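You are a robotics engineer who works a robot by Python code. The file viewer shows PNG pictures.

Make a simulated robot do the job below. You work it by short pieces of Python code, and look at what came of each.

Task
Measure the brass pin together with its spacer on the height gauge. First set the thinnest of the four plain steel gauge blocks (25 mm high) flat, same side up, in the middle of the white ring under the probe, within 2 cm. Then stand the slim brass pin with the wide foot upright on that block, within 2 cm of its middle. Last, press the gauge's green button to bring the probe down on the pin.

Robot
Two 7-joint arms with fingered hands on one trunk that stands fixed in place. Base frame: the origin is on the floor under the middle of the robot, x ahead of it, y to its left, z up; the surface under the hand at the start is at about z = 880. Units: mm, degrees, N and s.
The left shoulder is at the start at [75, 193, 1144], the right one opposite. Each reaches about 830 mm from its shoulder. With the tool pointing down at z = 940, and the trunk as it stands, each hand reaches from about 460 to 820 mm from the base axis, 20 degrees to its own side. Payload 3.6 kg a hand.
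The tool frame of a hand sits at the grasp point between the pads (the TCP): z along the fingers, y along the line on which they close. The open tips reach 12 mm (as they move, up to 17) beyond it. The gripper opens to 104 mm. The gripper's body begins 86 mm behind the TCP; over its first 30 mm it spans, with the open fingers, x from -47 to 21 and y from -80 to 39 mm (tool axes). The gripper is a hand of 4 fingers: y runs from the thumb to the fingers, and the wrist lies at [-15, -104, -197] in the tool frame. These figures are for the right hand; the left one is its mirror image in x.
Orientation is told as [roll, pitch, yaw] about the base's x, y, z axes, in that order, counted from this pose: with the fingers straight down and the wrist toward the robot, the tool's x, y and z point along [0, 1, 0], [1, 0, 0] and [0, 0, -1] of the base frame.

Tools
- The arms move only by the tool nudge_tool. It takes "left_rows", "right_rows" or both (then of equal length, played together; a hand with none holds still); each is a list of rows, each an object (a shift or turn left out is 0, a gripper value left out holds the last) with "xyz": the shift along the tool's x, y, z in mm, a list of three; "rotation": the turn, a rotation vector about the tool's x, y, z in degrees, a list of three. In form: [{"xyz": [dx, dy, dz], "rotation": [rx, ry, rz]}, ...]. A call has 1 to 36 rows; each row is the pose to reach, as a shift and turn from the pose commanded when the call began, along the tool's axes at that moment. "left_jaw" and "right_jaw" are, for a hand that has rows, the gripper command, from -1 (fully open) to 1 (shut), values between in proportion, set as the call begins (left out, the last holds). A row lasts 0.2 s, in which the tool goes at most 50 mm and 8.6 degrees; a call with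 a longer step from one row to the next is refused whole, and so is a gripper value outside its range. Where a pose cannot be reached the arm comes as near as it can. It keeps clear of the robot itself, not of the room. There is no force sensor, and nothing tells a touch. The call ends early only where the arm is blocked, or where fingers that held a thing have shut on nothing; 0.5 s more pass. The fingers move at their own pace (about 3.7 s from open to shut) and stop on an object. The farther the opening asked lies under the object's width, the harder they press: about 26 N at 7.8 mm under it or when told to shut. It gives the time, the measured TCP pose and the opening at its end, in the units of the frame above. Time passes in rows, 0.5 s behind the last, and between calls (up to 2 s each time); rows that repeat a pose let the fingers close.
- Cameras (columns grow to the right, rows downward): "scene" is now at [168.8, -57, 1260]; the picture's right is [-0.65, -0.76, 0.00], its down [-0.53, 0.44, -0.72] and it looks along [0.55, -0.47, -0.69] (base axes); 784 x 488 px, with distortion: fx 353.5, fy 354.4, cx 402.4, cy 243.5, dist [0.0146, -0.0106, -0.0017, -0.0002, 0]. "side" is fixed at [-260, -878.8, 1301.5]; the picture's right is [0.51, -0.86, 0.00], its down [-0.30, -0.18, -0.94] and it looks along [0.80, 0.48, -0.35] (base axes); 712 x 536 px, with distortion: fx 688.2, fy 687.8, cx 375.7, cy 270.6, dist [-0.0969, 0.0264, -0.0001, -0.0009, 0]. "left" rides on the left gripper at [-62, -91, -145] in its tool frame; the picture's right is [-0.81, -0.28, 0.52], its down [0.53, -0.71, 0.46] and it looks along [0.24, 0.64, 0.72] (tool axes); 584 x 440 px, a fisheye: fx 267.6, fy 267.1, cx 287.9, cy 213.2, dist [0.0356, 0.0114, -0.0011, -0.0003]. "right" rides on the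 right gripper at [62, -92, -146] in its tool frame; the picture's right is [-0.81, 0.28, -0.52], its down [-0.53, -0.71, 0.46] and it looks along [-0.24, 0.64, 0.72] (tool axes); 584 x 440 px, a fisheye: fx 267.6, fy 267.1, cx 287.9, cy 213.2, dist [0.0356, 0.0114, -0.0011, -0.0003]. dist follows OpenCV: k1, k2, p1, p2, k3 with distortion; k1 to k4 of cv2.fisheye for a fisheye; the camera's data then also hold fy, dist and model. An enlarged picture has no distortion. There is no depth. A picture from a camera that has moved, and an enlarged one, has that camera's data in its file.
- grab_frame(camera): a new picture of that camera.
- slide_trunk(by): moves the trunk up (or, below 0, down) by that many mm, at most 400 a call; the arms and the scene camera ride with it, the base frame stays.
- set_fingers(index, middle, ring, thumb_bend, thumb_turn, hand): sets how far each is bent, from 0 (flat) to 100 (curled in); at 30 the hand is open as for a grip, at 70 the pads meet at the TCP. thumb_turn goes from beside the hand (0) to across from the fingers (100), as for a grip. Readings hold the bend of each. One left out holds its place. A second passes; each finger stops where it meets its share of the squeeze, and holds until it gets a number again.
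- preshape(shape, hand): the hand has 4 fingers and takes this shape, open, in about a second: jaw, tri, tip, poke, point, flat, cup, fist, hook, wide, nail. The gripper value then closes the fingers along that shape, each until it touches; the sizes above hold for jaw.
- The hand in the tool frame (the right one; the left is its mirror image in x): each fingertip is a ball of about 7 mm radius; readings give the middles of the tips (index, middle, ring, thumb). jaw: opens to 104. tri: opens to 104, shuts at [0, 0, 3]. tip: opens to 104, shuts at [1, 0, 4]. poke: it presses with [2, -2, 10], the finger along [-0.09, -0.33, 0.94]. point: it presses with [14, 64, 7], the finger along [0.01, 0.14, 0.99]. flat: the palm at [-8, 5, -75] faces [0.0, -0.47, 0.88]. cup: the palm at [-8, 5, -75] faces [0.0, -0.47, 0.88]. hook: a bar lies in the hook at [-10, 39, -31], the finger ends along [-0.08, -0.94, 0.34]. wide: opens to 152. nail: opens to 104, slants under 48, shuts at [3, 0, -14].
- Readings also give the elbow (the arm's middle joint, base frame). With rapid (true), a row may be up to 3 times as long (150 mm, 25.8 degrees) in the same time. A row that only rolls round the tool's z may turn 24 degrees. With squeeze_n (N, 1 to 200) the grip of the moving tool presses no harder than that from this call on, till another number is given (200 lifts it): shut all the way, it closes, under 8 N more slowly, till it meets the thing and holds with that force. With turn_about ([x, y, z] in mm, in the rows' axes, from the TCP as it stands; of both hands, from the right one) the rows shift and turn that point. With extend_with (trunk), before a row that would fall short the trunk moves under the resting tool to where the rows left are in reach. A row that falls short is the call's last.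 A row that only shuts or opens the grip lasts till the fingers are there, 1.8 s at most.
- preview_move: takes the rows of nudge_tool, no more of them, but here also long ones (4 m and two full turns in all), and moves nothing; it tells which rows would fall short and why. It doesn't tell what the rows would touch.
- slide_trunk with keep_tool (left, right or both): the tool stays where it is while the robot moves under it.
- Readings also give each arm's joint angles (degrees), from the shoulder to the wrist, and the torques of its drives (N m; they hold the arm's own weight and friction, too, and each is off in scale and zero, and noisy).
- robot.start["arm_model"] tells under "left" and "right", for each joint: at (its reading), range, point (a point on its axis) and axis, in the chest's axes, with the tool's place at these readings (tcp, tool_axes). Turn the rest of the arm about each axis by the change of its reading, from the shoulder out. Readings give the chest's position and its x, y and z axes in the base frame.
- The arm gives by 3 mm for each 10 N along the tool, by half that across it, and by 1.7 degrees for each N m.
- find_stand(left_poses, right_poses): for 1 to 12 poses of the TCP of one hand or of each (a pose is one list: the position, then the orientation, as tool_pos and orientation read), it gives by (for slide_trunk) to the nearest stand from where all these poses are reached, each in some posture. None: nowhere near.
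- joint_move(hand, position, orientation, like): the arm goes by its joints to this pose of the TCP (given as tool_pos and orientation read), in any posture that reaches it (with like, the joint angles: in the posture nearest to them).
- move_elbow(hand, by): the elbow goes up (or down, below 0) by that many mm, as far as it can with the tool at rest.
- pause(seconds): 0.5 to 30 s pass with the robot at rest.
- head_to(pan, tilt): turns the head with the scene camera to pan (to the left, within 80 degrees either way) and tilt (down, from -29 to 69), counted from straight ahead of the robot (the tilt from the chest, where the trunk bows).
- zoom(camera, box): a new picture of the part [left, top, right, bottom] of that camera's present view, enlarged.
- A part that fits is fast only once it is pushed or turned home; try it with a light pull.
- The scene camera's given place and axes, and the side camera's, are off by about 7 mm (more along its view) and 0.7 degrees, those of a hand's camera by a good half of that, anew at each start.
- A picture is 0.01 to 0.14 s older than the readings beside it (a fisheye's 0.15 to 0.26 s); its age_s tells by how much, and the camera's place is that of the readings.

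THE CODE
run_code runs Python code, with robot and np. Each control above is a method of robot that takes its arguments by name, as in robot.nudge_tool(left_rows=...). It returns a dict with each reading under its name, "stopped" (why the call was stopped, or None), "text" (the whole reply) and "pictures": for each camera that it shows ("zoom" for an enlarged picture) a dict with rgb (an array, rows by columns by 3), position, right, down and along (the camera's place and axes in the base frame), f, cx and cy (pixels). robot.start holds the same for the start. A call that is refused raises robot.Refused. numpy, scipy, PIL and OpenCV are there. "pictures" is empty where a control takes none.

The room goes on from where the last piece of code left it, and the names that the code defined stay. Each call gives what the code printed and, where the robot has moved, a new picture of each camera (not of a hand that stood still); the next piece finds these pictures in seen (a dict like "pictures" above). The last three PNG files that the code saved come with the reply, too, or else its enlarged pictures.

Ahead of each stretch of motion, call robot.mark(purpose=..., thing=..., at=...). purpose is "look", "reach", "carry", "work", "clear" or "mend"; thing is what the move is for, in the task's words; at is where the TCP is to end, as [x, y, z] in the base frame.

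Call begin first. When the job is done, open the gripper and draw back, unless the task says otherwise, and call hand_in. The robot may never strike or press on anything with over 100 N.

Request:
begin()

```text
The code runs in /workdir/runs/start0.
time: 0.0
left_tool_pos: [415.3, -59.0, 1148.4]
left_orientation: [0.0, 0.0, -0.1]
left_gripper_width: 103.8
left_shape: jaw
left_bend: [30.0, 30.0, 30.0, 30.0, 97.0]
left_fingertips: [[-6.5, 58.5, 3.0], [10.9, 59.3, 3.7], [27.6, 60.5, 0.1], [-0.4, -58.8, 1.9]]
left_joint angles: [136.6, 10.0, -66.0, 110.4, 76.7, -115.2, 93.1]
left_joint torques: [13.51, 1.2, 5.8, -2.13, -0.65, 0.11, 0.01]
left_elbow: [370.2, 220.8, 1243.4]
right_tool_pos: [381.5, -439.4, 1123.3]
right_orientation: [0.0, 0.0, 0.0]
right_gripper_width: 103.6
right_shape: jaw
right_bend: [30.0, 30.0, 30.0, 30.0, 97.0]
right_fingertips: [[6.9, 58.5, 2.6], [-10.8, 59.3, 4.0], [-27.7, 58.6, -0.3], [-0.7, -59.2, 2.2]]
right_joint angles: [25.9, 78.9, 51.5, 114.3, 86.3, -102.4, 15.8]
right_joint torques: [6.01, 12.68, 4.8, 0.06, -0.22, 0.76, 0.05]
right_elbow: [91.9, -503.3, 1104.8]
trunk travel left (down, up): [-377.0, 159.0]
chest position: [56.9, -0.1, 1152.6]
chest axes: [[0.8665, 0.0, -0.4992], [0.0, 1.0, 0.0], [0.4992, 0.0, 0.8665]]
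head pan, tilt: [-40.2, 43.6]
at 0 s; pictures: scene, right, left, side
```

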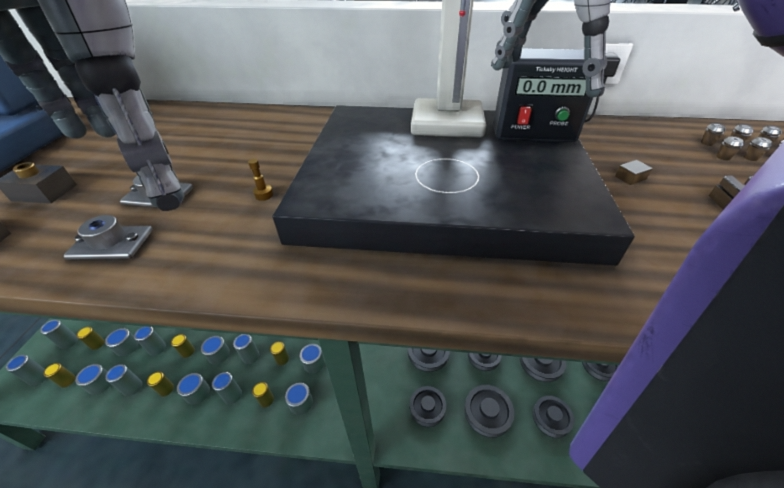

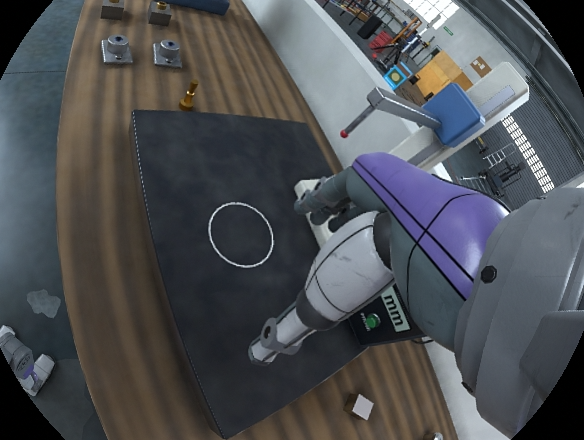

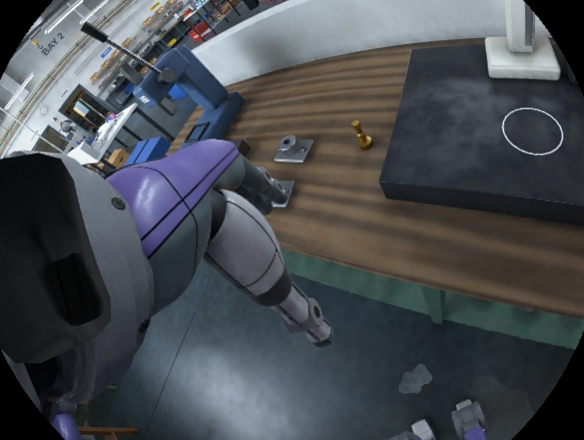

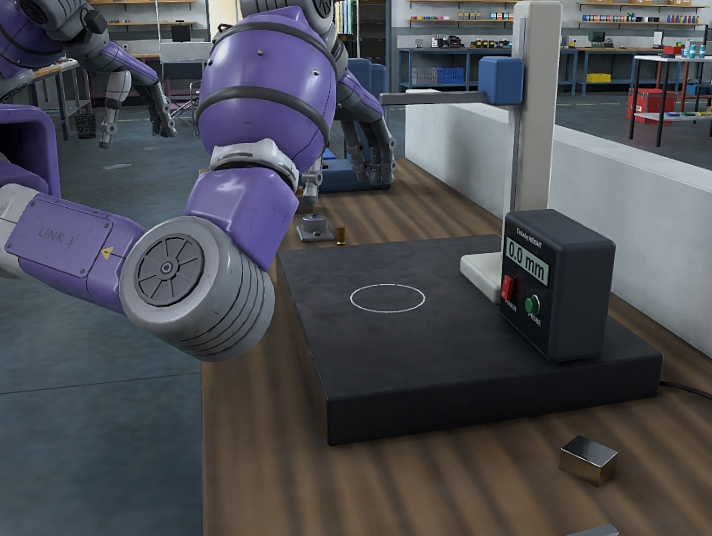

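```python
import numpy as np, cv2, json
from PIL import Image
s=robot.start
print(s.keys())
for k,p in s['pictures'].items():
    print(k,{a:(b if a!='rgb' else b.shape) for a,b in p.items()})
print(s['arm_model'])
z1=robot.zoom(camera='scene',box=[580,100,784,240])
z2=robot.zoom(camera='scene',box=[0,120,300,290])
z3=robot.zoom(camera='side',box=[480,380,712,536])
```

```text
dict_keys(['stopped', 'text', 'time', 'left_tool_pos', 'left_orientation', 'left_gripper_width', 'left_shape', 'left_bend', 'left_fingertips', 'left_joint angles', 'left_joint torques', 'left_elbow', 'right_tool_pos', 'right_orientation', 'right_gripper_width', 'right_shape', 'right_bend', 'right_fingertips', 'right_joint angles', 'right_joint torques', 'right_elbow', 'trunk travel left (down, up)', 'chest position', 'chest axes', 'head pan, tilt', 'pictures', 'arm_model'])
scene {'position': array([ 168.8,  -57. , 1260. ]), 'right': array([-0.6451, -0.7641,  0.    ]), 'down': array([-0.5266,  0.4445, -0.7246]), 'along': array([ 0.5537, -0.4674, -0.6891]), 'f': 353.5, 'cx': 402.4, 'cy': 243.5, 'fy': 354.4, 'dist': array([ 0.0146, -0.0106, -0.0017, -0.0002,  0.    ]), 'model': 'radial', 'age_s': 0.138, 'rgb': (488, 784, 3)}
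right {'position': array([ 288.4, -377.3, 1270.1]), 'right': array([ 0.2737, -0.8102,  0.5182]), 'down': array([-0.7141, -0.5322, -0.4548]), 'along': array([ 0.6443, -0.2456, -0.7242]), 'f': 267.6, 'cx': 287.9, 'cy': 213.2, 'fy': 267.1, 'dist': array([ 0.0356,  0.0114, -0.0011, -0.0003]), 'model': 'fisheye', 'age_s': 0.221, 'rgb': (440, 584, 3)}
left {'position': array([ 325.9, -120.9, 1294. ]), 'right': array([-0.2744, -0.8102, -0.5181]), 'down': array([-0.7134,  0.5328, -0.4552]), 'along': array([ 0.6448,  0.2447, -0.7242]), 'f': 267.6, 'cx': 287.9, 'cy': 213.2, 'fy': 267.1, 'dist': array([ 0.0356,  0.0114, -0.0011, -0.0003]), 'model': 'fisheye', 'age_s': 0.21, 'rgb': (440, 584, 3)}
side {'position': array([-260. , -878.8, 1301.5]), 'right': array([ 0.5149, -0.8573,  0.    ]), 'down': array([-0.2971, -0.1785, -0.938 ]), 'along': array([ 0.8041,  0.4829, -0.3466]), 'f': 688.2, 'cx': 375.7, 'cy': 270.6, 'fy': 687.8, 'dist': array([-0.0969,  0.0264, -0.0001, -0.0009,  0.    ]), 'model': 'radial', 'age_s': 0.133, 'rgb': (536, 712, 3)}
{'left': {'at': [136.56, 10.04, -65.97, 110.37, 76.73, -115.17, 93.07], 'range': [[-66.0, 170.0], [-23.0, 147.0], [-147.0, 147.0], [2.0, 144.0], [-164.0, 164.0], [-115.0, 115.0], [-172.0, 172.0]], 'point': [[20.0, 124.6, 0.0], [20.0, 192.6, 0.0], [83.4, 208.9, 66.9], [225.8, 220.8, 234.6], [204.6, 133.1, 269.4], [124.3, -43.9, 293.3], [174.9, -43.9, 271.8]], 'axis': [[0.0, -1.0, 0.0], [-0.7261, 0.0, 0.6876], [-0.6771, -0.1744, -0.715], [0.712, -0.401, -0.5765], [0.4102, 0.9038, -0.122], [-0.3912, 0.0535, -0.9187], [-0.9201, -0.0001, 0.3918]], 'slides': [False, False, False, False, False, False, False], 'tcp': [313.2, -58.9, 174.5], 'tool_axes': [[-0.0001, 1.0, 0.0], [0.8666, 0.0001, 0.499], [0.499, 0.0, -0.8666]]}, 'right': {'at': [25.89, 78.88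, 51.54, 114.28, 86.34, -102.44, 15.79], 'range': [[-66.0, 170.0], [-23.0, 147.0], [-147.0, 147.0], [2.0, 144.0], [-164.0, 164.0], [-115.0, 115.0], [-172.0, 172.0]], 'point': [[20.0, -124.6, 0.0], [20.0, -192.6, 0.0], [27.9, -284.5, -16.2], [52.8, -503.2, -26.1], [73.4, -506.6, 68.3], [106.6, -454.5, 254.2], [157.2, -454.5, 232.7]], 'axis': [[0.0, -1.0, 0.0], [-0.8997, 0.0, -0.4366], [0.0842, -0.9812, -0.1735], [-0.9709, -0.1199, 0.2071], [0.1696, 0.2658, 0.949], [0.1065, -0.9622, 0.2505], [0.9202, -0.0001, -0.3915]], 'slides': [False, False, False, False, False, False, False], 'tcp': [295.5, -439.5, 135.4], 'tool_axes': [[0.0, 1.0, -0.0001], [0.8665, 0.0, 0.4992], [0.4992, -0.0001, -0.8665]]}}
at 0 s; pictures: 002_zoom.png, 003_zoom.png, 004_zoom.png
```

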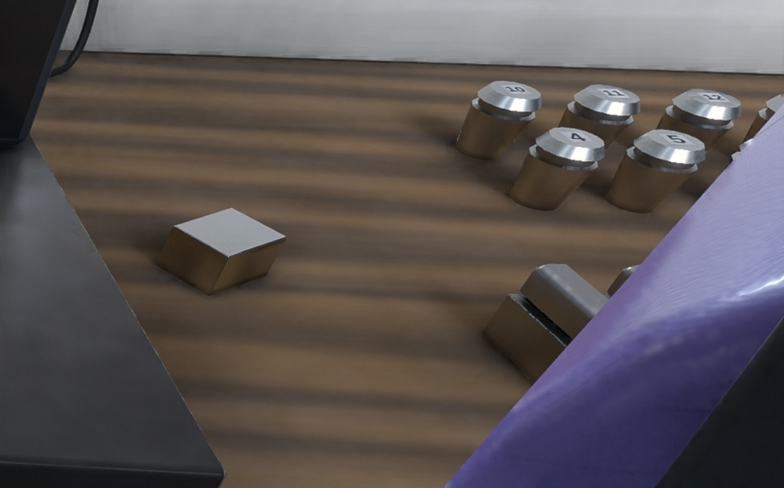

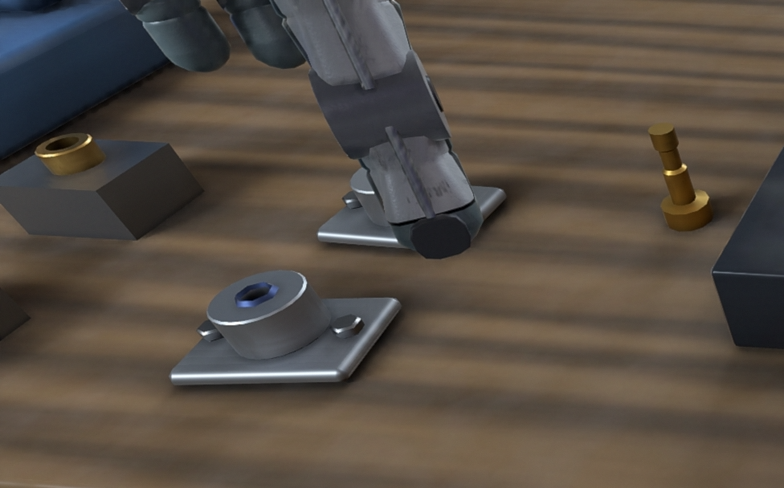

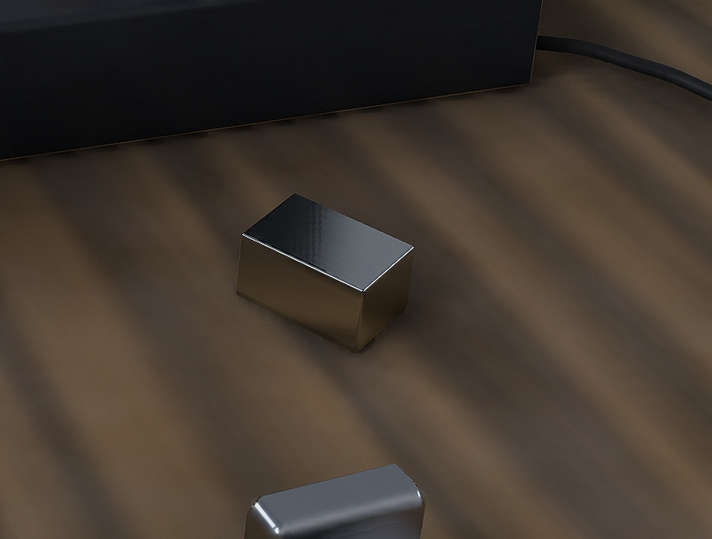

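```python
from scipy.spatial.transform import Rotation as Rot
def ray(p,u,v):
    f=p['f'];fy=p.get('fy',f)
    K=np.array([[f,0,p['cx']],[0,fy,p['cy']],[0,0,1.]])
    pt=np.array([[[u,v]]],float)
    m=p.get('model')
    if m=='fisheye': x=cv2.fisheye.undistortPoints(pt,K,np.array(p['dist'],float))[0,0]
    elif p.get('dist') is not None: x=cv2.undistortPoints(pt,K,np.array(p['dist'],float))[0,0]
    else: x=np.array([(u-p['cx'])/f,(v-p['cy'])/fy])
    d=x[0]*np.array(p['right'])+x[1]*np.array(p['down'])+np.array(p['along'])
    return np.array(p['position'],float),d/np.linalg.norm(d)
def onz(p,u,v,z):
    o,d=ray(p,u,v);return o+d*(z-o[2])/d[2]
def proj(p,X):
    X=np.atleast_2d(np.array(X,float));D=X-np.array(p['position'])
    c=np.stack([D@np.array(p['right']),D@np.array(p['down']),D@np.array(p['along'])],1)
    f=p['f'];fy=p.get('fy',f)
    K=np.array([[f,0,p['cx']],[0,fy,p['cy']],[0,0,1.]])
    if p.get('model')=='fisheye':
        return cv2.fisheye.projectPoints(c[None],np.zeros(3),np.zeros(3),K,np.array(p['dist'],float))[0][0]
    d=np.array(p['dist'],float) if p.get('dist') is not None else np.zeros(5)
    return cv2.projectPoints(c,np.zeros(3),np.zeros(3),K,d)[0][:,0]
def tri(*obs):
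    A=np.zeros((3,3));b=np.zeros(3);R=[]
    for p,u,v in obs:
        o,d=ray(p,u,v);M=np.eye(3)-np.outer(d,d);A+=M;b+=M@o;R.append((o,M))
    X=np.linalg.solve(A,b)
    return X.round(1),[round(float(np.linalg.norm(M@(X-o))),1) for o,M in R]
P0=s['pictures']
Z1,Z2,Z3=[z['pictures']['zoom'] for z in (z1,z2,z3)]
print({a:b for a,b in Z1.items() if a!='rgb'})
print('ring',tri((P0['scene'],447,175.5),(P0['side'],387.5,298),(P0['right'],241,234),(P0['left'],532,131)))
print('ring',tri((P0['scene'],447,175.5),(P0['side'],387.5,298)))
print('ring',tri((P0['right'],241,234),(P0['left'],532,131)))
print('blk top',tri((Z1,230,231),(Z3,328,241),(P0['right'],362,406)))
print('blk top',tri((Z1,230,231),(Z3,328,241)))
print('pin top',tri((Z2,661,130),(P0['right'],194,83),(P0['left'],355,123)))
print('pin foot',tri((Z2,686,205),(P0['right'],187,103),(P0['left'],365,141)))
for c,b in [('right',[60,0,280,140]),('left',[230,100,420,230]),('right',[320,270,500,440])]:
    robot.zoom(camera=c,box=b)
```

```text
{'position': array([ 168.8,  -57. , 1260. ]), 'right': array([-0.6451, -0.7641,  0.    ]), 'down': array([-0.5266,  0.4445, -0.7246]), 'along': array([ 0.5537, -0.4674, -0.6891]), 'f': 1239.1, 'cx': -585.6, 'cy': 498.0, 'age_s': 0.138}
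ring (array([ 507.6, -435.2,  932. ]), [5.6, 1.9, 4.3, 6.5])
ring (array([ 505.7, -438.6,  935.5]), [0.9, 0.9])
ring (array([ 513.3, -437.1,  919.7]), [2.6, 2.6])
blk top (array([ 331.5, -767. ,  902.1]), [2.8, 2.8, 5.0])
blk top (array([ 331. , -769.3,  904.2]), [0.3, 0.3])
pin top (array([ 733.8, -202.6,  946.9]), [2.6, 2.8, 3.1])
pin foot (array([ 735. , -203.6,  889.2]), [1.6, 1.3, 2.3])
at 0 s; pictures: 005_zoom.png, 006_zoom.png, 007_zoom.png
```

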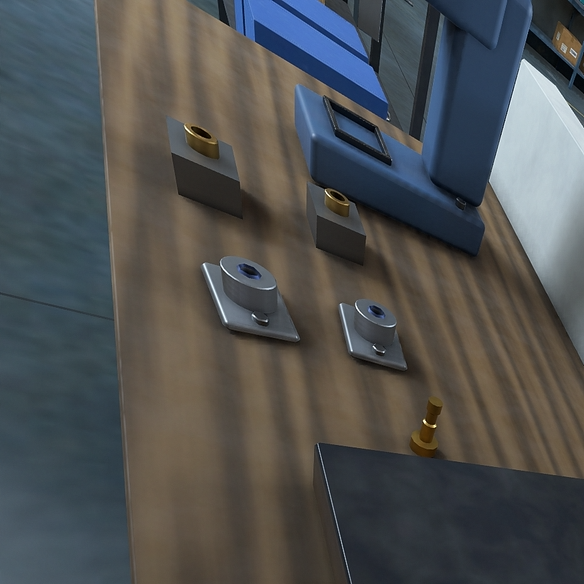

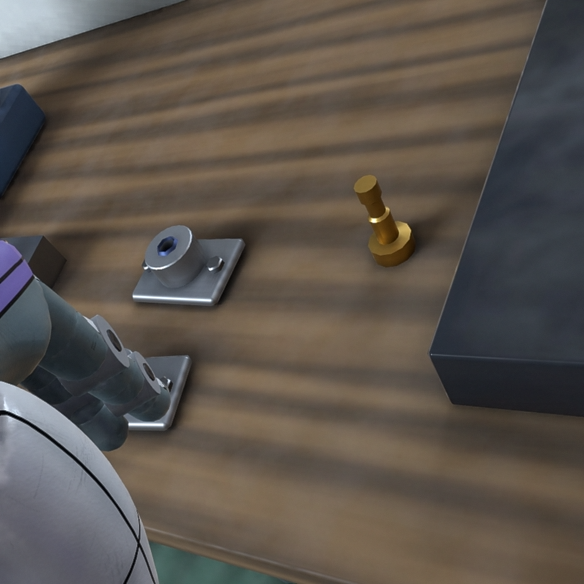

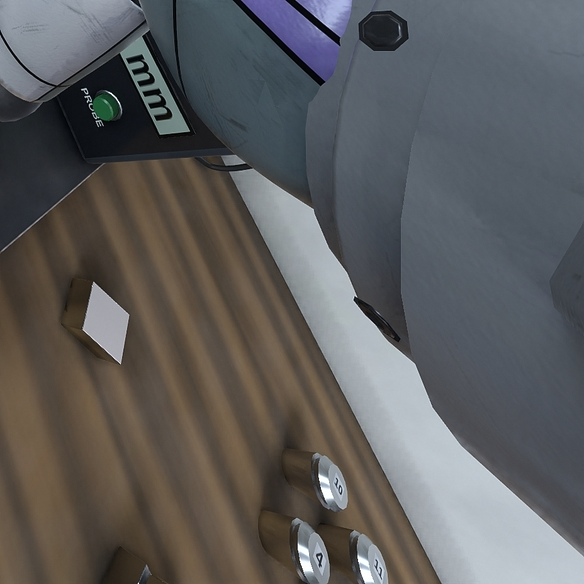

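```python
zb1=robot.zoom(camera='scene',box=[570,132,700,213])['pictures']['zoom']
zb2=robot.zoom(camera='side',box=[528,415,648,505])['pictures']['zoom']
zb3=robot.zoom(camera='right',box=[320,360,400,440])['pictures']['zoom']
for n,a,b in [('A',(175,226),(243,235)),('B',(232,208),(295,194)),('C',(286,237),(414,247)),('D',(228,257),(363,291)),('Dbot',(211,294),(358,352)),('Abot',(159,262),(237,294))]:
    print(n,tri((Z1,*a),(Z3,*b)))
```

```text
A (array([ 344.6, -742.3,  899.6]), [10.2, 10.2])
B (array([ 331.6, -757.5,  920.1]), [1.7, 1.7])
C (array([ 315.8, -794.5,  909.7]), [10.7, 10.7])
D (array([ 330. , -781.5,  886.6]), [3.2, 3.2])
Dbot (array([ 329.4, -782.5,  862.6]), [3.6, 3.6])
Abot (array([ 343.7, -743. ,  876.6]), [10.7, 10.7])
at 0 s; pictures: 008_zoom.png, 009_zoom.png, 010_zoom.png
```

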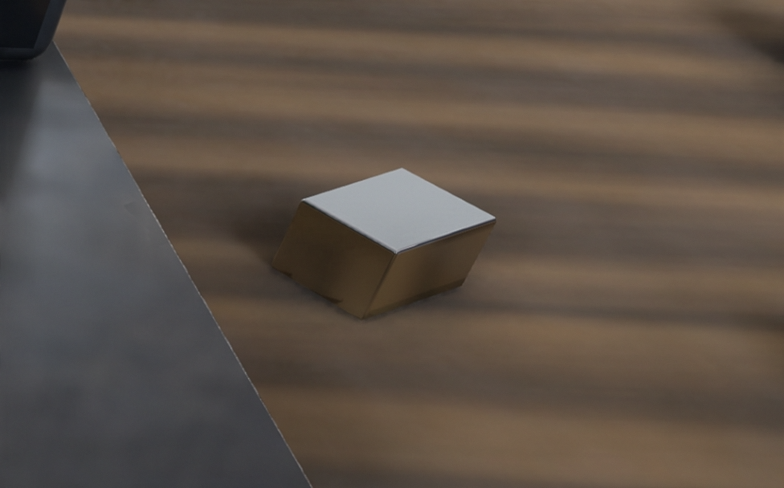

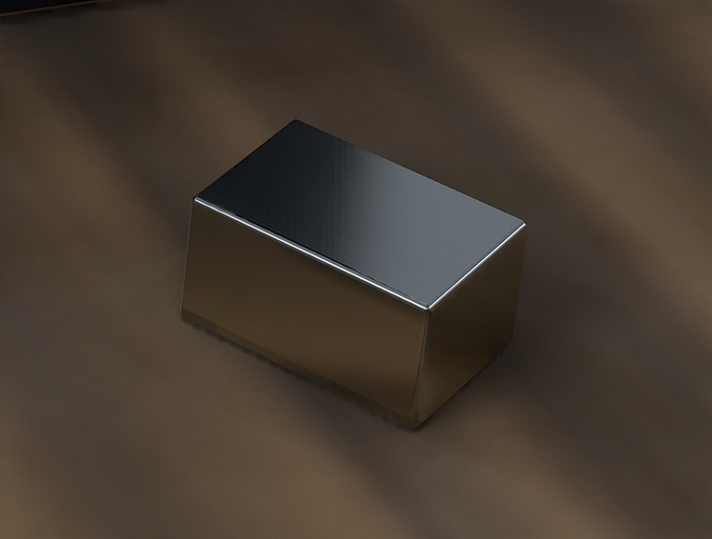

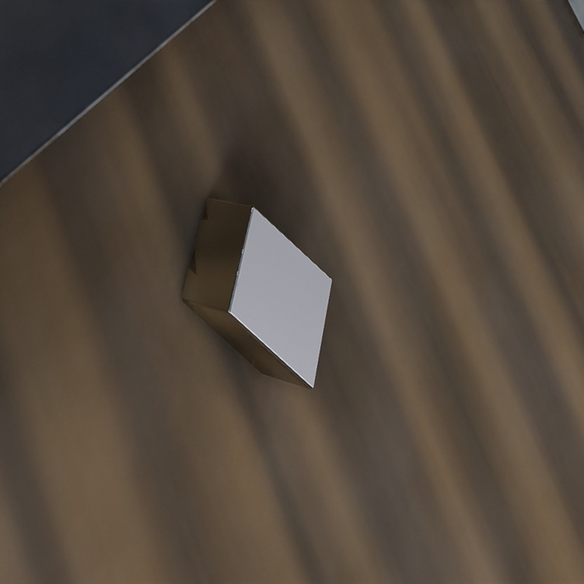

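```python
def rect(p,pts,z):
    X=np.array([onz(p,u,v,z) for u,v in pts]);print(X.round(1)[:,:2].tolist(),'c',X.mean(0).round(1))
    for i in range(4):
        d=X[(i+1)%4]-X[i];print('   len %.1f ang %.1f'%(np.linalg.norm(d),np.degrees(np.arctan2(d[1],d[0]))),end=';')
    print();return X
def height(p,top,bot,ztop):
    X=onz(p,*top,ztop);o,d=ray(p,*bot)
    t=np.dot(X[:2]-o[:2],d[:2])/np.dot(d[:2],d[:2]);return ztop-(o+t*d)[2]
c1=[(303,200),(402,168),(496,219),(397,253)]
c2=[(296,120),(526,223),(429,309),(194,198)]
c3=[(253,208),(331,280),(313,388),(229,311)]
for p,c in ((zb1,c1),(zb2,c2),(zb3,c3)): rect(p,c,905)
for a,b,c in zip(c1,c2,c3): print(tri((zb1,*a),(zb2,*b)),tri((zb1,*a),(zb2,*b),(zb3,*c)))
print(height(zb1,(397,253),(363,319),905),height(zb2,(429,309),(418,430),905),height(zb2,(194,198),(181,319),905),height(zb3,(229,311),(182,298),905))
robot.zoom(camera='scene',box=[0,280,400,488])
robot.zoom(camera='scene',box=[380,0,660,170])
robot.zoom(camera='side',box=[250,130,450,280])
```

```text
[[351.8, -748.7], [340.6, -791.9], [308.0, -783.4], [319.0, -740.7]] c [ 329.9 -766.2  905. ]
   len 44.6 ang -104.6;   len 33.7 ang 165.5;   len 44.1 ang 75.6;   len 33.8 ang -13.8;
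[[352.1, -752.7], [341.6, -794.6], [309.1, -786.3], [319.6, -744.0]] c [ 330.6 -769.4  905. ]
   len 43.2 ang -104.0;   len 33.6 ang 165.6;   len 43.5 ang 76.0;   len 33.6 ang -14.9;
[[350.0, -743.7], [339.1, -784.9], [307.0, -777.0], [318.2, -735.2]] c [ 328.6 -760.2  905. ]
   len 42.6 ang -104.8;   len 33.1 ang 166.1;   len 43.2 ang 75.1;   len 32.9 ang -15.0;
(array([ 353. , -752.2,  903.7]), [0.6, 0.6]) (array([ 352.2, -750.7,  902.7]), [1.2, 2.5, 3.6])
(array([ 341.5, -794.4,  904.4]), [0.6, 0.6]) (array([ 341. , -792.7,  903. ]), [1.4, 2.7, 3.9])
(array([ 308.9, -786. ,  904.3]), [0.7, 0.7]) (array([ 308.5, -784.4,  903. ]), [1.3, 2.6, 3.7])
(array([ 320. , -743.7,  904. ]), [0.6, 0.6]) (array([ 319.6, -742. ,  902.9]), [1.3, 2.5, 3.5])
23.775026894596635 23.84246807723912 24.871716251220732 23.75087940515664
at 0 s; pictures: 011_zoom.png, 012_zoom.png, 013_zoom.png
```

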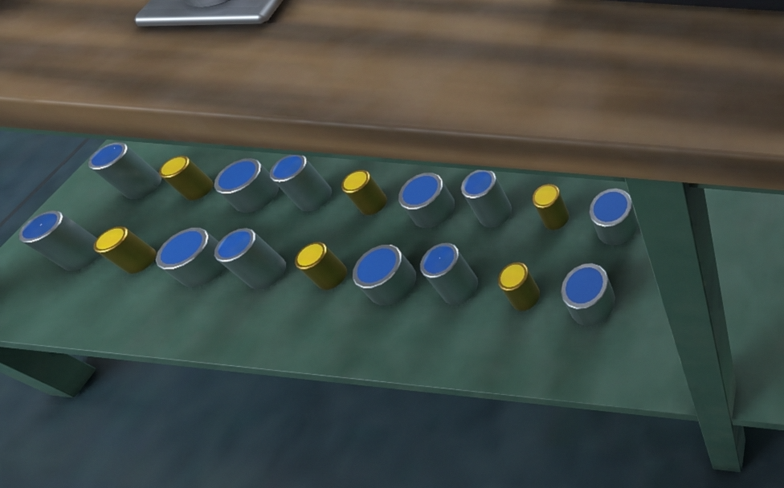

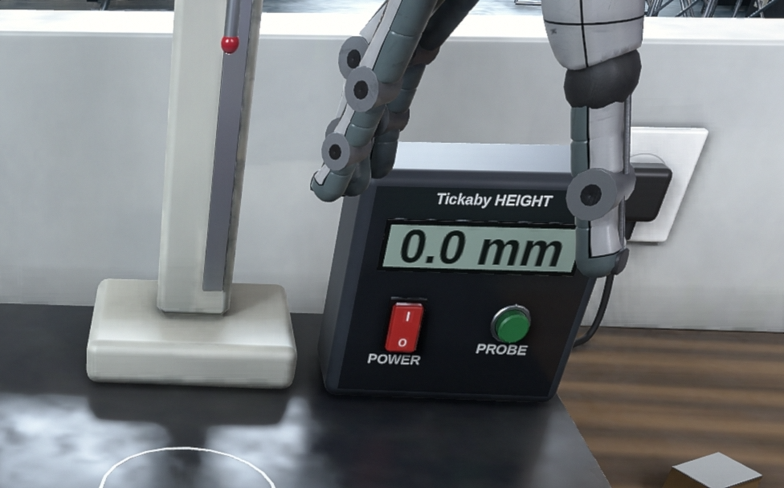

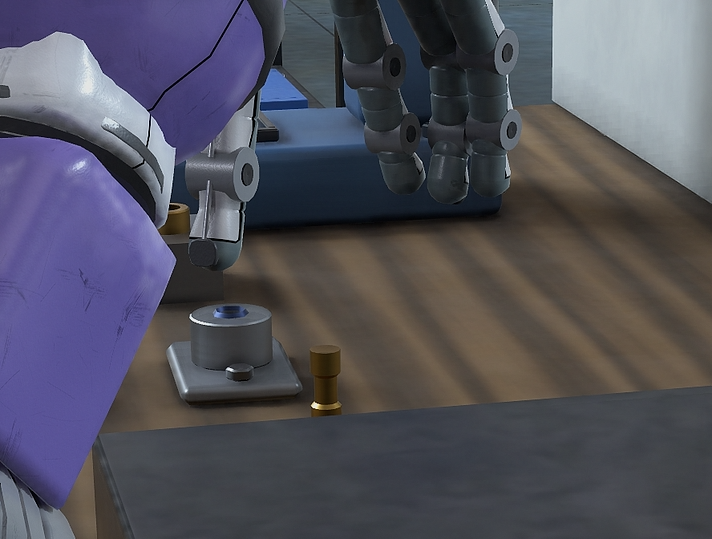

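```python
zp1=robot.zoom(camera='scene',box=[380,0,660,170])['pictures']['zoom']
zp2=robot.zoom(camera='right',box=[320,50,500,200])['pictures']['zoom']
zp3=robot.zoom(camera='side',box=[320,40,580,235])['pictures']['zoom']
zp4=robot.zoom(camera='side',box=[440,195,680,375])['pictures']['zoom']
```

```text
at 0 s; pictures: 015_zoom.png, 016_zoom.png, 017_zoom.png
```

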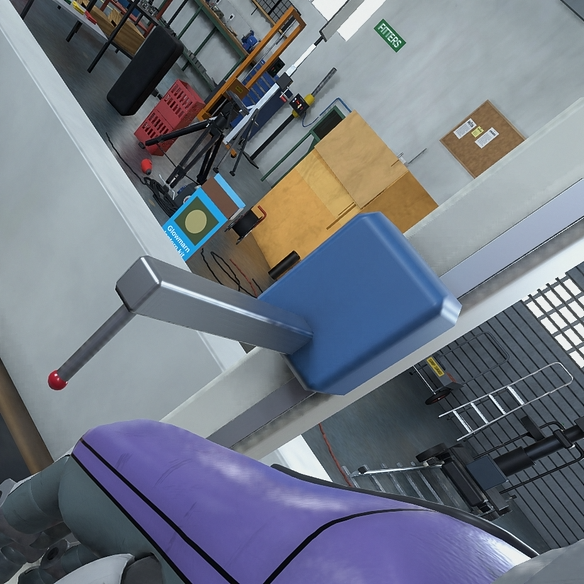

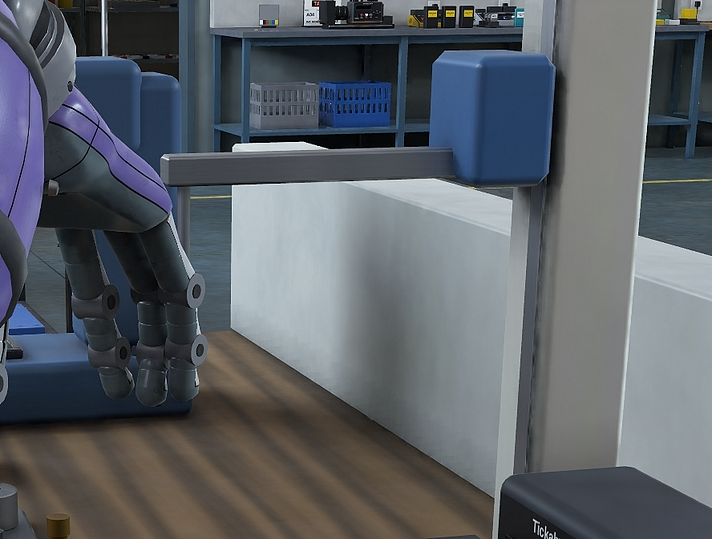

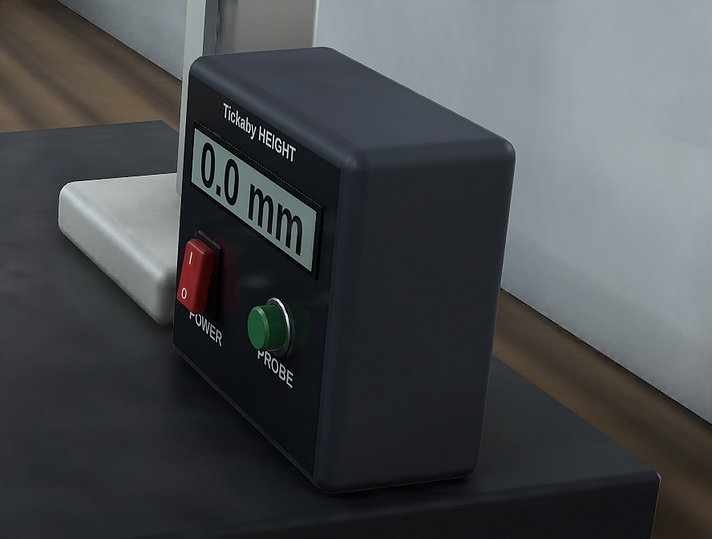

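```python
def Z(c,b): return robot.zoom(camera=c,box=b)['pictures']['zoom']
def zoom_at(c,p,X,half):
    u,v=proj(p,X)[0];H,W=p['rgb'].shape[:2]
    l=int(np.clip(u-half,0,W-2*half));t=int(np.clip(v-half,0,H-2*half))
    return Z(c,[l,t,l+2*half,t+2*half])
zr5=Z('right',[60,0,280,140]);zl6=Z('left',[230,100,420,230]);zr7=Z('right',[320,270,500,440]);zs13=Z('side',[250,130,450,280])
print('tip',tri((zp1,230,44),(zp2,57,381)))
print('armend',tri((zp3,163,170),(zp2,134,281)))
print('btn',tri((zp1,513,326),(zp4,259,328),(zr7,103,107)),tri((zp1,513,326),(zp4,259,328)))
print('FL',tri((Z2,713,271),(zr5,318,444),(zl6,430,354),(zs13,96,434)))
print('pintop',tri((Z2,661,130),(zr5,436,402),(zl6,366,184),(zs13,325,348)))
rings={c:zoom_at(c,P0[c],[507,-436,930],55) for c in P0}
ims=[cv2.resize(rings[c]['rgb'],(500,500)) for c in rings]
print([rings[c]['rgb'].shape for c in rings])
Image.fromarray(np.vstack([np.hstack(ims[:2]),np.hstack(ims[2:])])).save('a.png')
```

```text
tip (array([ 505.5, -437.6, 1162.3]), [2.6, 2.6])
armend (array([ 497.7, -430.5, 1206.7]), [1.1, 1.1])
btn (array([ 446.6, -657.9,  993.6]), [2.8, 0.9, 2.7]) (array([ 447.6, -658.9,  994.4]), [1.5, 1.5])
FL (array([ 594.3, -169.1,  932.7]), [3.4, 3.1, 2.2, 2.2])
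pintop (array([ 739.2, -203.8,  943.5]), [3.0, 1.9, 1.9, 1.9])
[(488, 784, 3), (584, 584, 3), (584, 584, 3), (539, 712, 3)]
at 0 s; pictures: a.png
```

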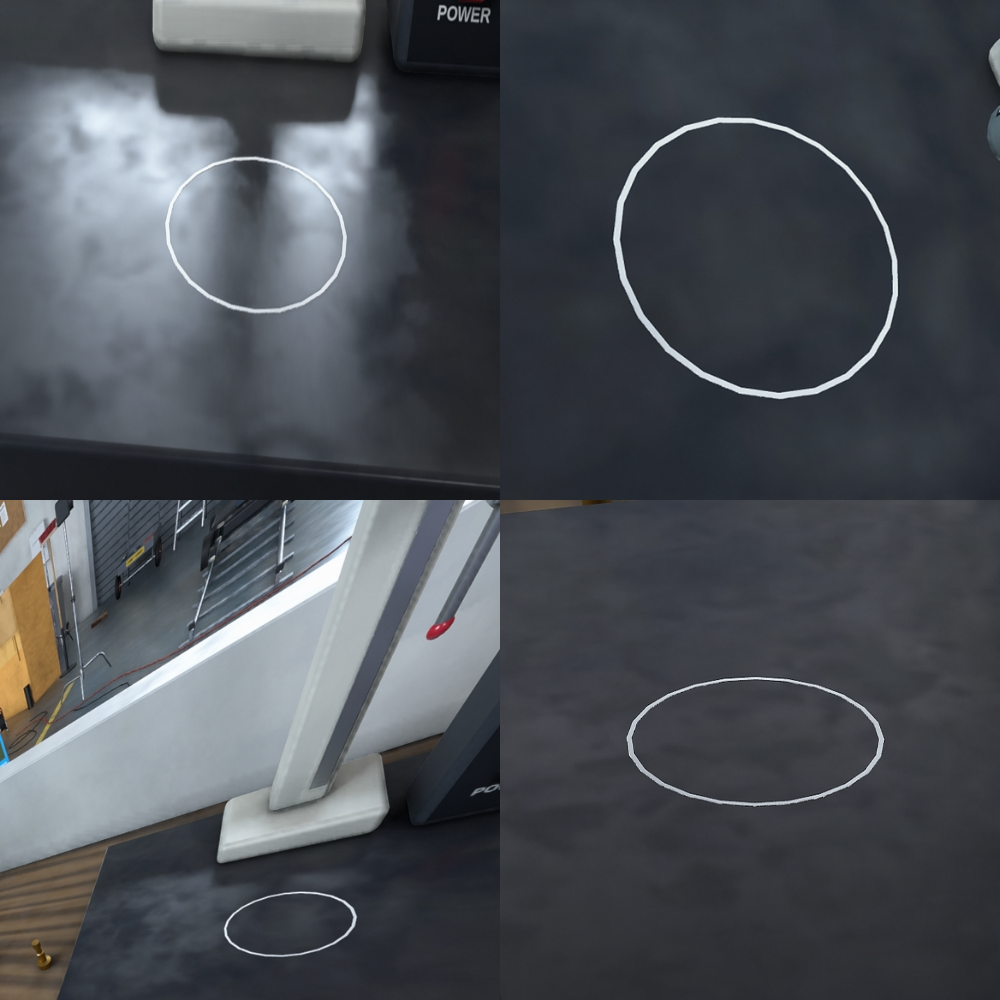

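```python
from scipy.optimize import least_squares
def ringfit(p,z=930,C=(507,-436),thr=40):
    g=cv2.cvtColor(p['rgb'],cv2.COLOR_RGB2GRAY)
    th=cv2.morphologyEx(g,cv2.MORPH_TOPHAT,np.ones((13,13),np.uint8))
    vs,us=np.nonzero((th>thr)&(g>170))
    X=np.array([onz(p,u,v,z) for u,v in zip(us,vs)])
    r=np.linalg.norm(X[:,:2]-C,axis=1);X=X[(r>28)&(r<72)]
    f=least_squares(lambda q:np.linalg.norm(X[:,:2]-q[:2],axis=1)-q[2],[*C,50],loss='cauchy',f_scale=1.5)
    return f.x,np.std(f.fun),len(X)
ringobs=[]
for c in rings:
    q,sd,n=ringfit(rings[c]);print(c,q.round(1),sd,n)
    ringobs.append((rings[c],*proj(rings[c],[q[0],q[1],930])[0]))
def sheet(ps,name='a.png',cols=2):
    H=max(p['rgb'].shape[0] for p in ps);W=max(p['rgb'].shape[1] for p in ps)
    out=np.zeros((H*((len(ps)+cols-1)//cols),W*cols,3),np.uint8)
    for i,p in enumerate(ps):
        a=p['rgb'];out[H*(i//cols):H*(i//cols)+a.shape[0],W*(i%cols):W*(i%cols)+a.shape[1]]=a
    Image.fromarray(out).save(name);print('cell',W,H)
zf1=Z('scene',[560,205,690,286]);zf2=Z('side',[270,380,390,470]);zf3=Z('right',[180,360,260,440])
```

```text
scene [ 514.8 -448.    52.2] 0.7444949760571679 2552
right [ 506.  -436.6   52.1] 0.6043055085007647 6307
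left [ 512.6 -432.9   50.7] 0.592967458233093 667
side [ 516.9 -431.6   51.2] 0.6501787230908463 2797
at 0 s; pictures: 026_zoom.png, 027_zoom.png, 028_zoom.png
```

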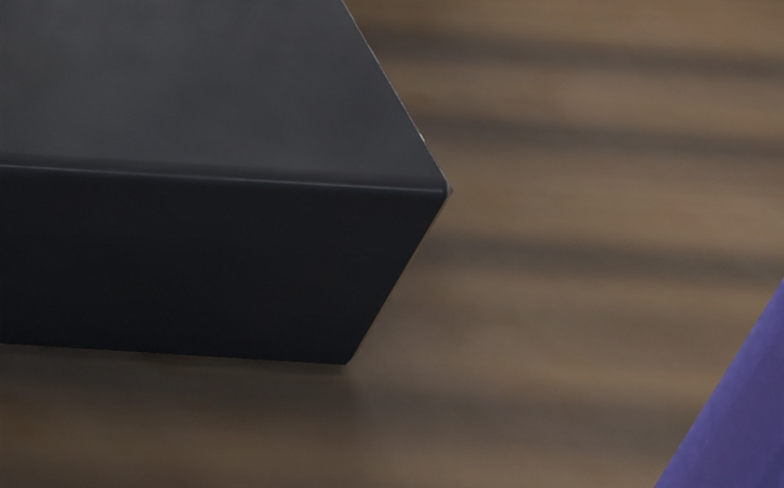

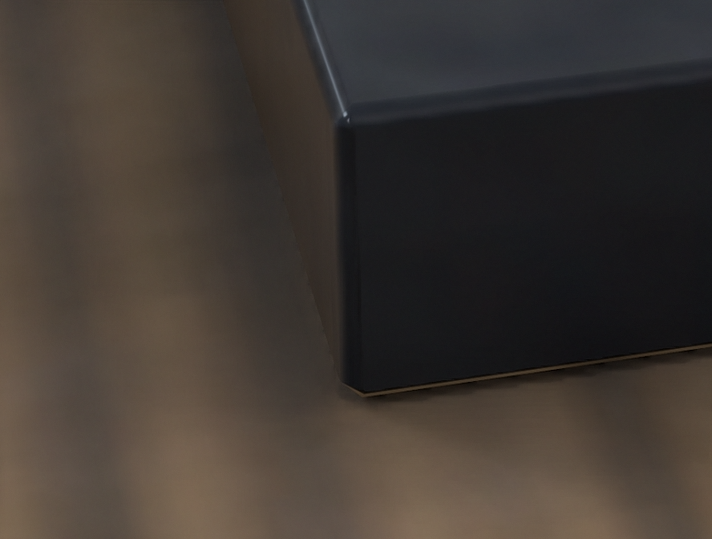

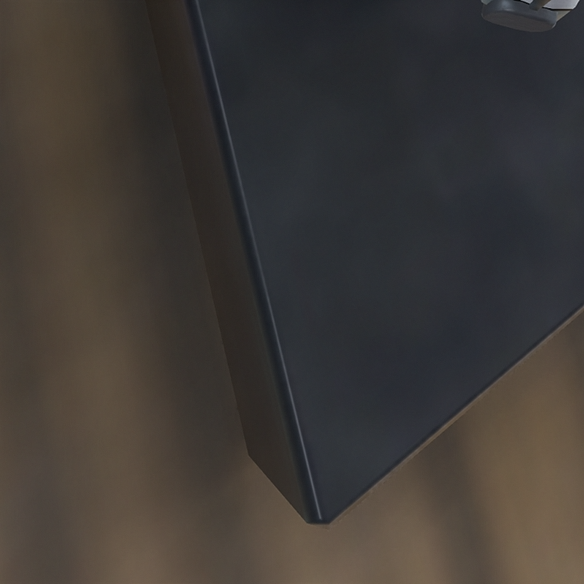

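```python
zn1=Z('scene',[195,140,325,221]);zn2=Z('left',[325,100,395,170]);zn3=Z('right',[155,60,225,130])
```

```text
at 0 s; pictures: 029_zoom.png, 030_zoom.png, 031_zoom.png
```

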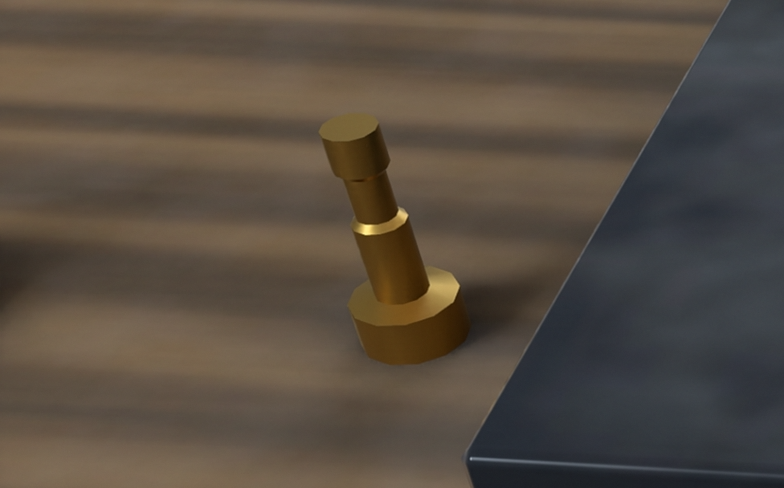

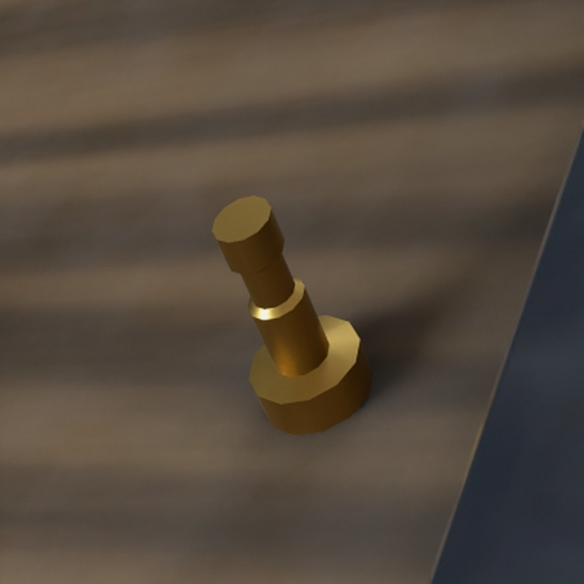

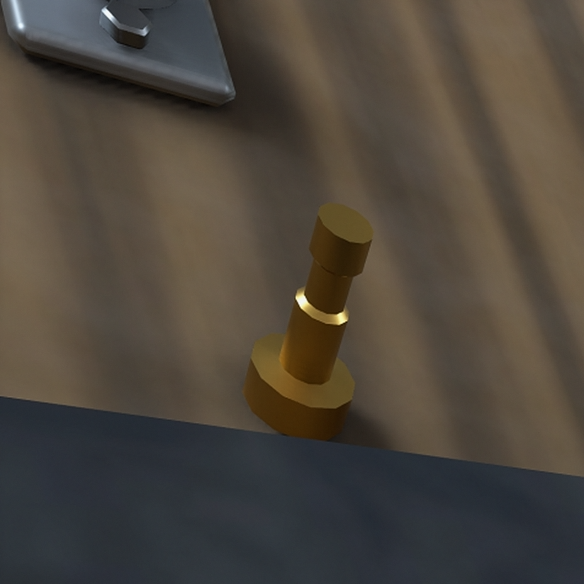

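```python
OBS=[]
def add(name,cam,p,u,v,w=1.0): OBS.append((name,cam,{k:x for k,x in p.items() if k!='rgb'},u,v,w))
for c,o in zip(rings,ringobs): add('ring',c,*o)
for i in range(4):
    add('b%d'%i,'scene',zb1,*c1[i]);add('b%d'%i,'side',zb2,*c2[i]);add('b%d'%i,'right',zb3,*c3[i])
add('tip','scene',zp1,230,44);add('tip','right',zp2,57,381);add('tip','left',rings['left'],440*584/500,128*584/500,0.5)
add('btn','scene',zp1,513,326);add('btn','side',zp4,258,329);add('btn','right',zr7,103,107,0.5)
add('FL','scene',zn1,470,458);add('FL','right',zr5,318,444,.5);add('FL','left',zl6,431,354,.5);add('FL','side',zs13,97,434,.5)
add('FR','scene',zf1,446,190);add('FR','side',zf2,346,119);add('FR','right',zf3,320,519)
add('pin','scene',zn1,350,127);add('pin','left',zn2,242,219);add('pin','right',zn3,345,223);add('pin','side',zs13,325,349)
add('foot','scene',zn1,404,296,.6);add('foot','left',zn2,305,359,.6);add('foot','right',zn3,303,371,.6)
CAMS=['scene','side','left','right']
def camR(p): return np.stack([p['right'],p['down'],p['along']],1)
def fixp(p,q):
    R=camR(p);p2=dict(p);p2['position']=np.array(p['position'])+R@q[:3]
    R2=R@Rot.from_rotvec(np.radians(q[3:])).as_matrix();p2['right'],p2['down'],p2['along']=R2.T;return p2
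def BA(extra=None,verbose=True):
    names=sorted(set(o[0] for o in OBS))
    X0=[tri(*[(o[2],o[3],o[4]) for o in OBS if o[0]==n])[0] for n in names]
    loc=[np.linalg.solve(camR(o[2]),ray(o[2],o[3],o[4])[1]) for o in OBS]
    def res(x):
        Q=x[:24].reshape(4,6);X=dict(zip(names,x[24:].reshape(-1,3)));r=[]
        for o,l in zip(OBS,loc):
            p=fixp(o[2],Q[CAMS.index(o[1])]);d=camR(p)@l;d/=np.linalg.norm(d);e=X[o[0]]-p['position']
            r+=list(np.cross(d,e)*o[5]/0.4)
        for c,q in zip(CAMS,Q):
            sg=np.array([4,4,7,.45,.45,.45]) if c in('scene','side') else np.array([2.3,2.3,4,.25,.25,.25])
            r+=list(q/sg)
        r+=[(X['FL'][2]+.5-X['ring'][2])/.7,(X['FR'][2]+.5-X['ring'][2])/.7]
        r+=list((X['tip']-X['ring'])[:2]/1.)+list((X['pin']-X['foot'])[:2]/.3)
        r+=[(X['b%d'%i][2]-X['b0'][2])/.2 for i in (1,2,3)]+[(X['b0'][2]-905)/4]
        if extra: r+=list(extra(X,Q))
        return np.array(r)
    f=least_squares(res,np.r_[np.zeros(24),np.ravel(X0)])
    sd=np.sqrt(np.diag(np.linalg.inv(f.jac.T@f.jac)))[24:].reshape(-1,3)
    Q=dict(zip(CAMS,f.x[:24].reshape(4,6)));X=dict(zip(names,f.x[24:].reshape(-1,3)))
    if verbose:
        print('cost',2*f.cost,len(f.fun))
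        for c in Q: print(c,Q[c].round(2))
        for n,s_ in zip(X,sd): print(n,X[n].round(1),s_.round(1))
    return Q,X
Q,X=BA()
def F(c,p): return fixp(p,Q[c])
d=X['FL']-X['FR'];print(np.linalg.norm(d),np.degrees(np.arctan2(d[1],d[0])))
print('plate h',height(F('scene',zf1),(446,190),(346,364),X['FR'][2]),height(F('side',zf2),(346,119),(352,392),X['FR'][2]))
# pin profile
p=F('scene',zn1)
for z in range(876,950,4): print(z,proj(p,[X['pin'][0],X['pin'][1],z]).round(0))
zt=X['pin'][2]
print('top dia',np.linalg.norm(onz(p,319,132,zt)-onz(p,380,122,zt)),'foot dia',np.linalg.norm(onz(p,348,305,X['foot'][2])-onz(p,461,287,X['foot'][2])))
```

```text
cost 40.40824993594817 142
scene [ 3.44  2.9   6.61  0.25 -0.28  0.08]
side [-0.54 -1.79 -1.87  0.08 -0.17  0.69]
left [ 0.99  0.03 -8.09 -0.04  0.34  0.03]
right [-0.76 -3.29  3.75 -0.22  0.16 -0.24]
FL [ 587.6 -172.3  937.8] [2.9 2.  2.5]
FR [ 238.6 -517.6  937.1] [2.1 2.2 2.3]
b0 [ 354.3 -747.9  901.8] [2.3 3.2 2.5]
b1 [ 343.3 -790.2  901.8] [2.4 3.4 2.5]
b2 [ 310.8 -781.8  901.8] [2.4 3.4 2.5]
b3 [ 321.9 -739.2  901.9] [2.3 3.1 2.5]
btn [ 447.5 -655.1  993.1] [2.4 2.8 2.2]
foot [ 730.9 -206.5  892.8] [3.8 2.1 2.9]
pin [ 730.9 -206.6  948.6] [3.8 2.1 2.6]
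ring [ 503.4 -435.3  938.4] [2.5 2.  2.4]
tip [ 503.7 -435.8 1160.8] [2.4 2.  1.8]
490.9536597103555 44.69535089505946
plate h 55.198635616308934 55.84205450403749
876 [[420. 342.]]
880 [[416. 331.]]
884 [[412. 320.]]
888 [[409. 309.]]
892 [[405. 297.]]
896 [[401. 286.]]
900 [[397. 275.]]
904 [[394. 263.]]
908 [[390. 251.]]
912 [[386. 240.]]
916 [[382. 228.]]
920 [[378. 216.]]
924 [[374. 204.]]
928 [[370. 192.]]
932 [[366. 179.]]
936 [[362. 167.]]
940 [[358. 154.]]
944 [[354. 142.]]
948 [[349. 129.]]
top dia 16.158145608020583 foot dia 31.998577948056326
at 0 s; pictures: none, as the robot has not moved
```

```python
n_=np.array([np.cos(np.radians(-45.3)),np.sin(np.radians(-45.3)),0]);l_=np.array([-n_[1],n_[0],0])
ps=F('side',zp4);pc=F('scene',zp1)
for nm,uv in [('FRbot',(322,492)),('BRbot',(474,476)),('FLbot',(173,348))]: print(nm,onz(ps,*uv,938).round(0))
for nm,uv in [('FRbot',(556,403)),('FLbot',(328,397)),('colbase L',(88,383)),('colbase R',(296,390)),('col L',(162,314))]: print(nm,onz(pc,*uv,938).round(0))
Xb=onz(ps,322,492,938);print('box top',938-height(ps,(322,492),(352,155),938))
R0=np.array([[0,1,0],[1,0,0],[0,0,-1.]])
def Rof(o): return Rot.from_euler('xyz',o,degrees=True).as_matrix()@R0
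def Oof(R): return Rot.from_matrix(R@R0.T).as_euler('xyz',degrees=True)
cur=s
def pose(h='right'): return np.array(cur[h+'_tool_pos'],float),Rof(cur[h+'_orientation'])
from scipy.interpolate import PchipInterpolator,CubicSpline
def plan(wps,start=None,v=38,w=6.5,h='right',nmin=3):
    p0,Rs=start if start is not None else pose(h)
    P=[p0]+[np.array(a,float) for a,_ in wps]
    RV=[np.zeros(3)]+[np.degrees(Rot.from_matrix(Rs.T@(b if np.shape(b)==(3,3) else Rof(b))).as_rotvec()) for _,b in wps]
    Y=np.hstack([np.array(P),np.array(RV)])
    cost=lambda D:np.maximum(np.linalg.norm(D[:,:3],axis=1)/v,np.linalg.norm(D[:,3:],axis=1)/w)
    t=np.r_[0,np.cumsum(cost(np.diff(Y,axis=0))+1e-6)]
    S=PchipInterpolator(t,Y)(np.linspace(0,t[-1],600));L=np.r_[0,np.cumsum(cost(np.diff(S,axis=0)))]
    n=max(nmin,int(np.ceil(L[-1]+2.5)))
    k=np.arange(n)+.5;sp=np.minimum(1,np.minimum(k/2.,(n-k)/3.));u=np.cumsum(sp)/sp.sum()*L[-1]
    T=np.stack([np.interp(u,L,S[:,i]) for i in range(6)],1)
    rows=[{'xyz':(Rs.T@(a[:3]-p0)).round(2).tolist(),'rotation':a[3:].round(3).tolist()} for a in T]
    return rows,T
def show(r,h='right'):
    print('t',r['time'],'stopped',r['stopped'])
    for k in ('tool_pos','orientation','gripper_width','bend','fingertips','joint angles','joint torques','elbow'): print(' ',k,r[h+'_'+k])
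    print('  chest',r['chest position'])
def jaw(wd): return float(1-2*wd/104)
B=np.mean([X['b%d'%i] for i in range(4)],0);print(B)
rows,T=plan([([320,-620,1075],[0,0,-9]),([B[0],B[1],965],[0,0,-14.5]),([B[0],B[1],900],[0,0,-14.5])])
print(T.round(0))
print(robot.preview_move(right_rows=rows)['text'])
for ps_ in ([[B[0],B[1],900,0,0,-14.5],[503,-435,960,0,0,-30],[731,-206.5,930,0,0,-10],[503,-435,1015,0,0,-30]],):
    print(robot.find_stand(right_poses=ps_)['text'])
```

```text
FRbot [ 429. -691.  938.]
BRbot [ 471. -738.  938.]
FLbot [ 531. -590.  938.]
FRbot [ 423. -697.  938.]
FLbot [ 526. -590.  938.]
colbase L [ 645. -482.  938.]
colbase R [ 546. -582.  938.]
col L [ 693. -599.  938.]
box top 1075.8331614110084
[ 332.57359647 -764.79187576  901.81295289]
[[ 377. -447. 1123.    0.    0.    0.]
 [ 365. -472. 1120.    0.    0.    2.]
 [ 350. -504. 1114.    0.    0.    3.]
 [ 337. -537. 1105.    0.    0.    5.]
 [ 327. -570. 1094.    0.    0.    7.]
 [ 321. -604. 1082.    0.    0.    8.]
 [ 320. -637. 1068.    0.    0.   10.]
 [ 322. -670. 1053.    0.    0.   11.]
 [ 325. -702. 1036.    0.    0.   12.]
 [ 329. -732. 1015.    0.    0.   13.]
 [ 332. -757.  989.    0.    0.   14.]
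 [ 333. -765.  955.    0.    0.   15.]
 [ 333. -765.  924.    0.    0.   15.]
 [ 333. -765.  906.    0.    0.   15.]
 [ 333. -765.  900.    0.    0.   15.]]
every row is in reach
right fingertips at the last pose, as now bent (base frame): [[390.0, -774.0, 897.0], [387.0, -790.0, 896.0], [382.0, -807.0, 900.0], [275.0, -750.0, 898.0]]
by: None
at 0 s; pictures: scene, side
```

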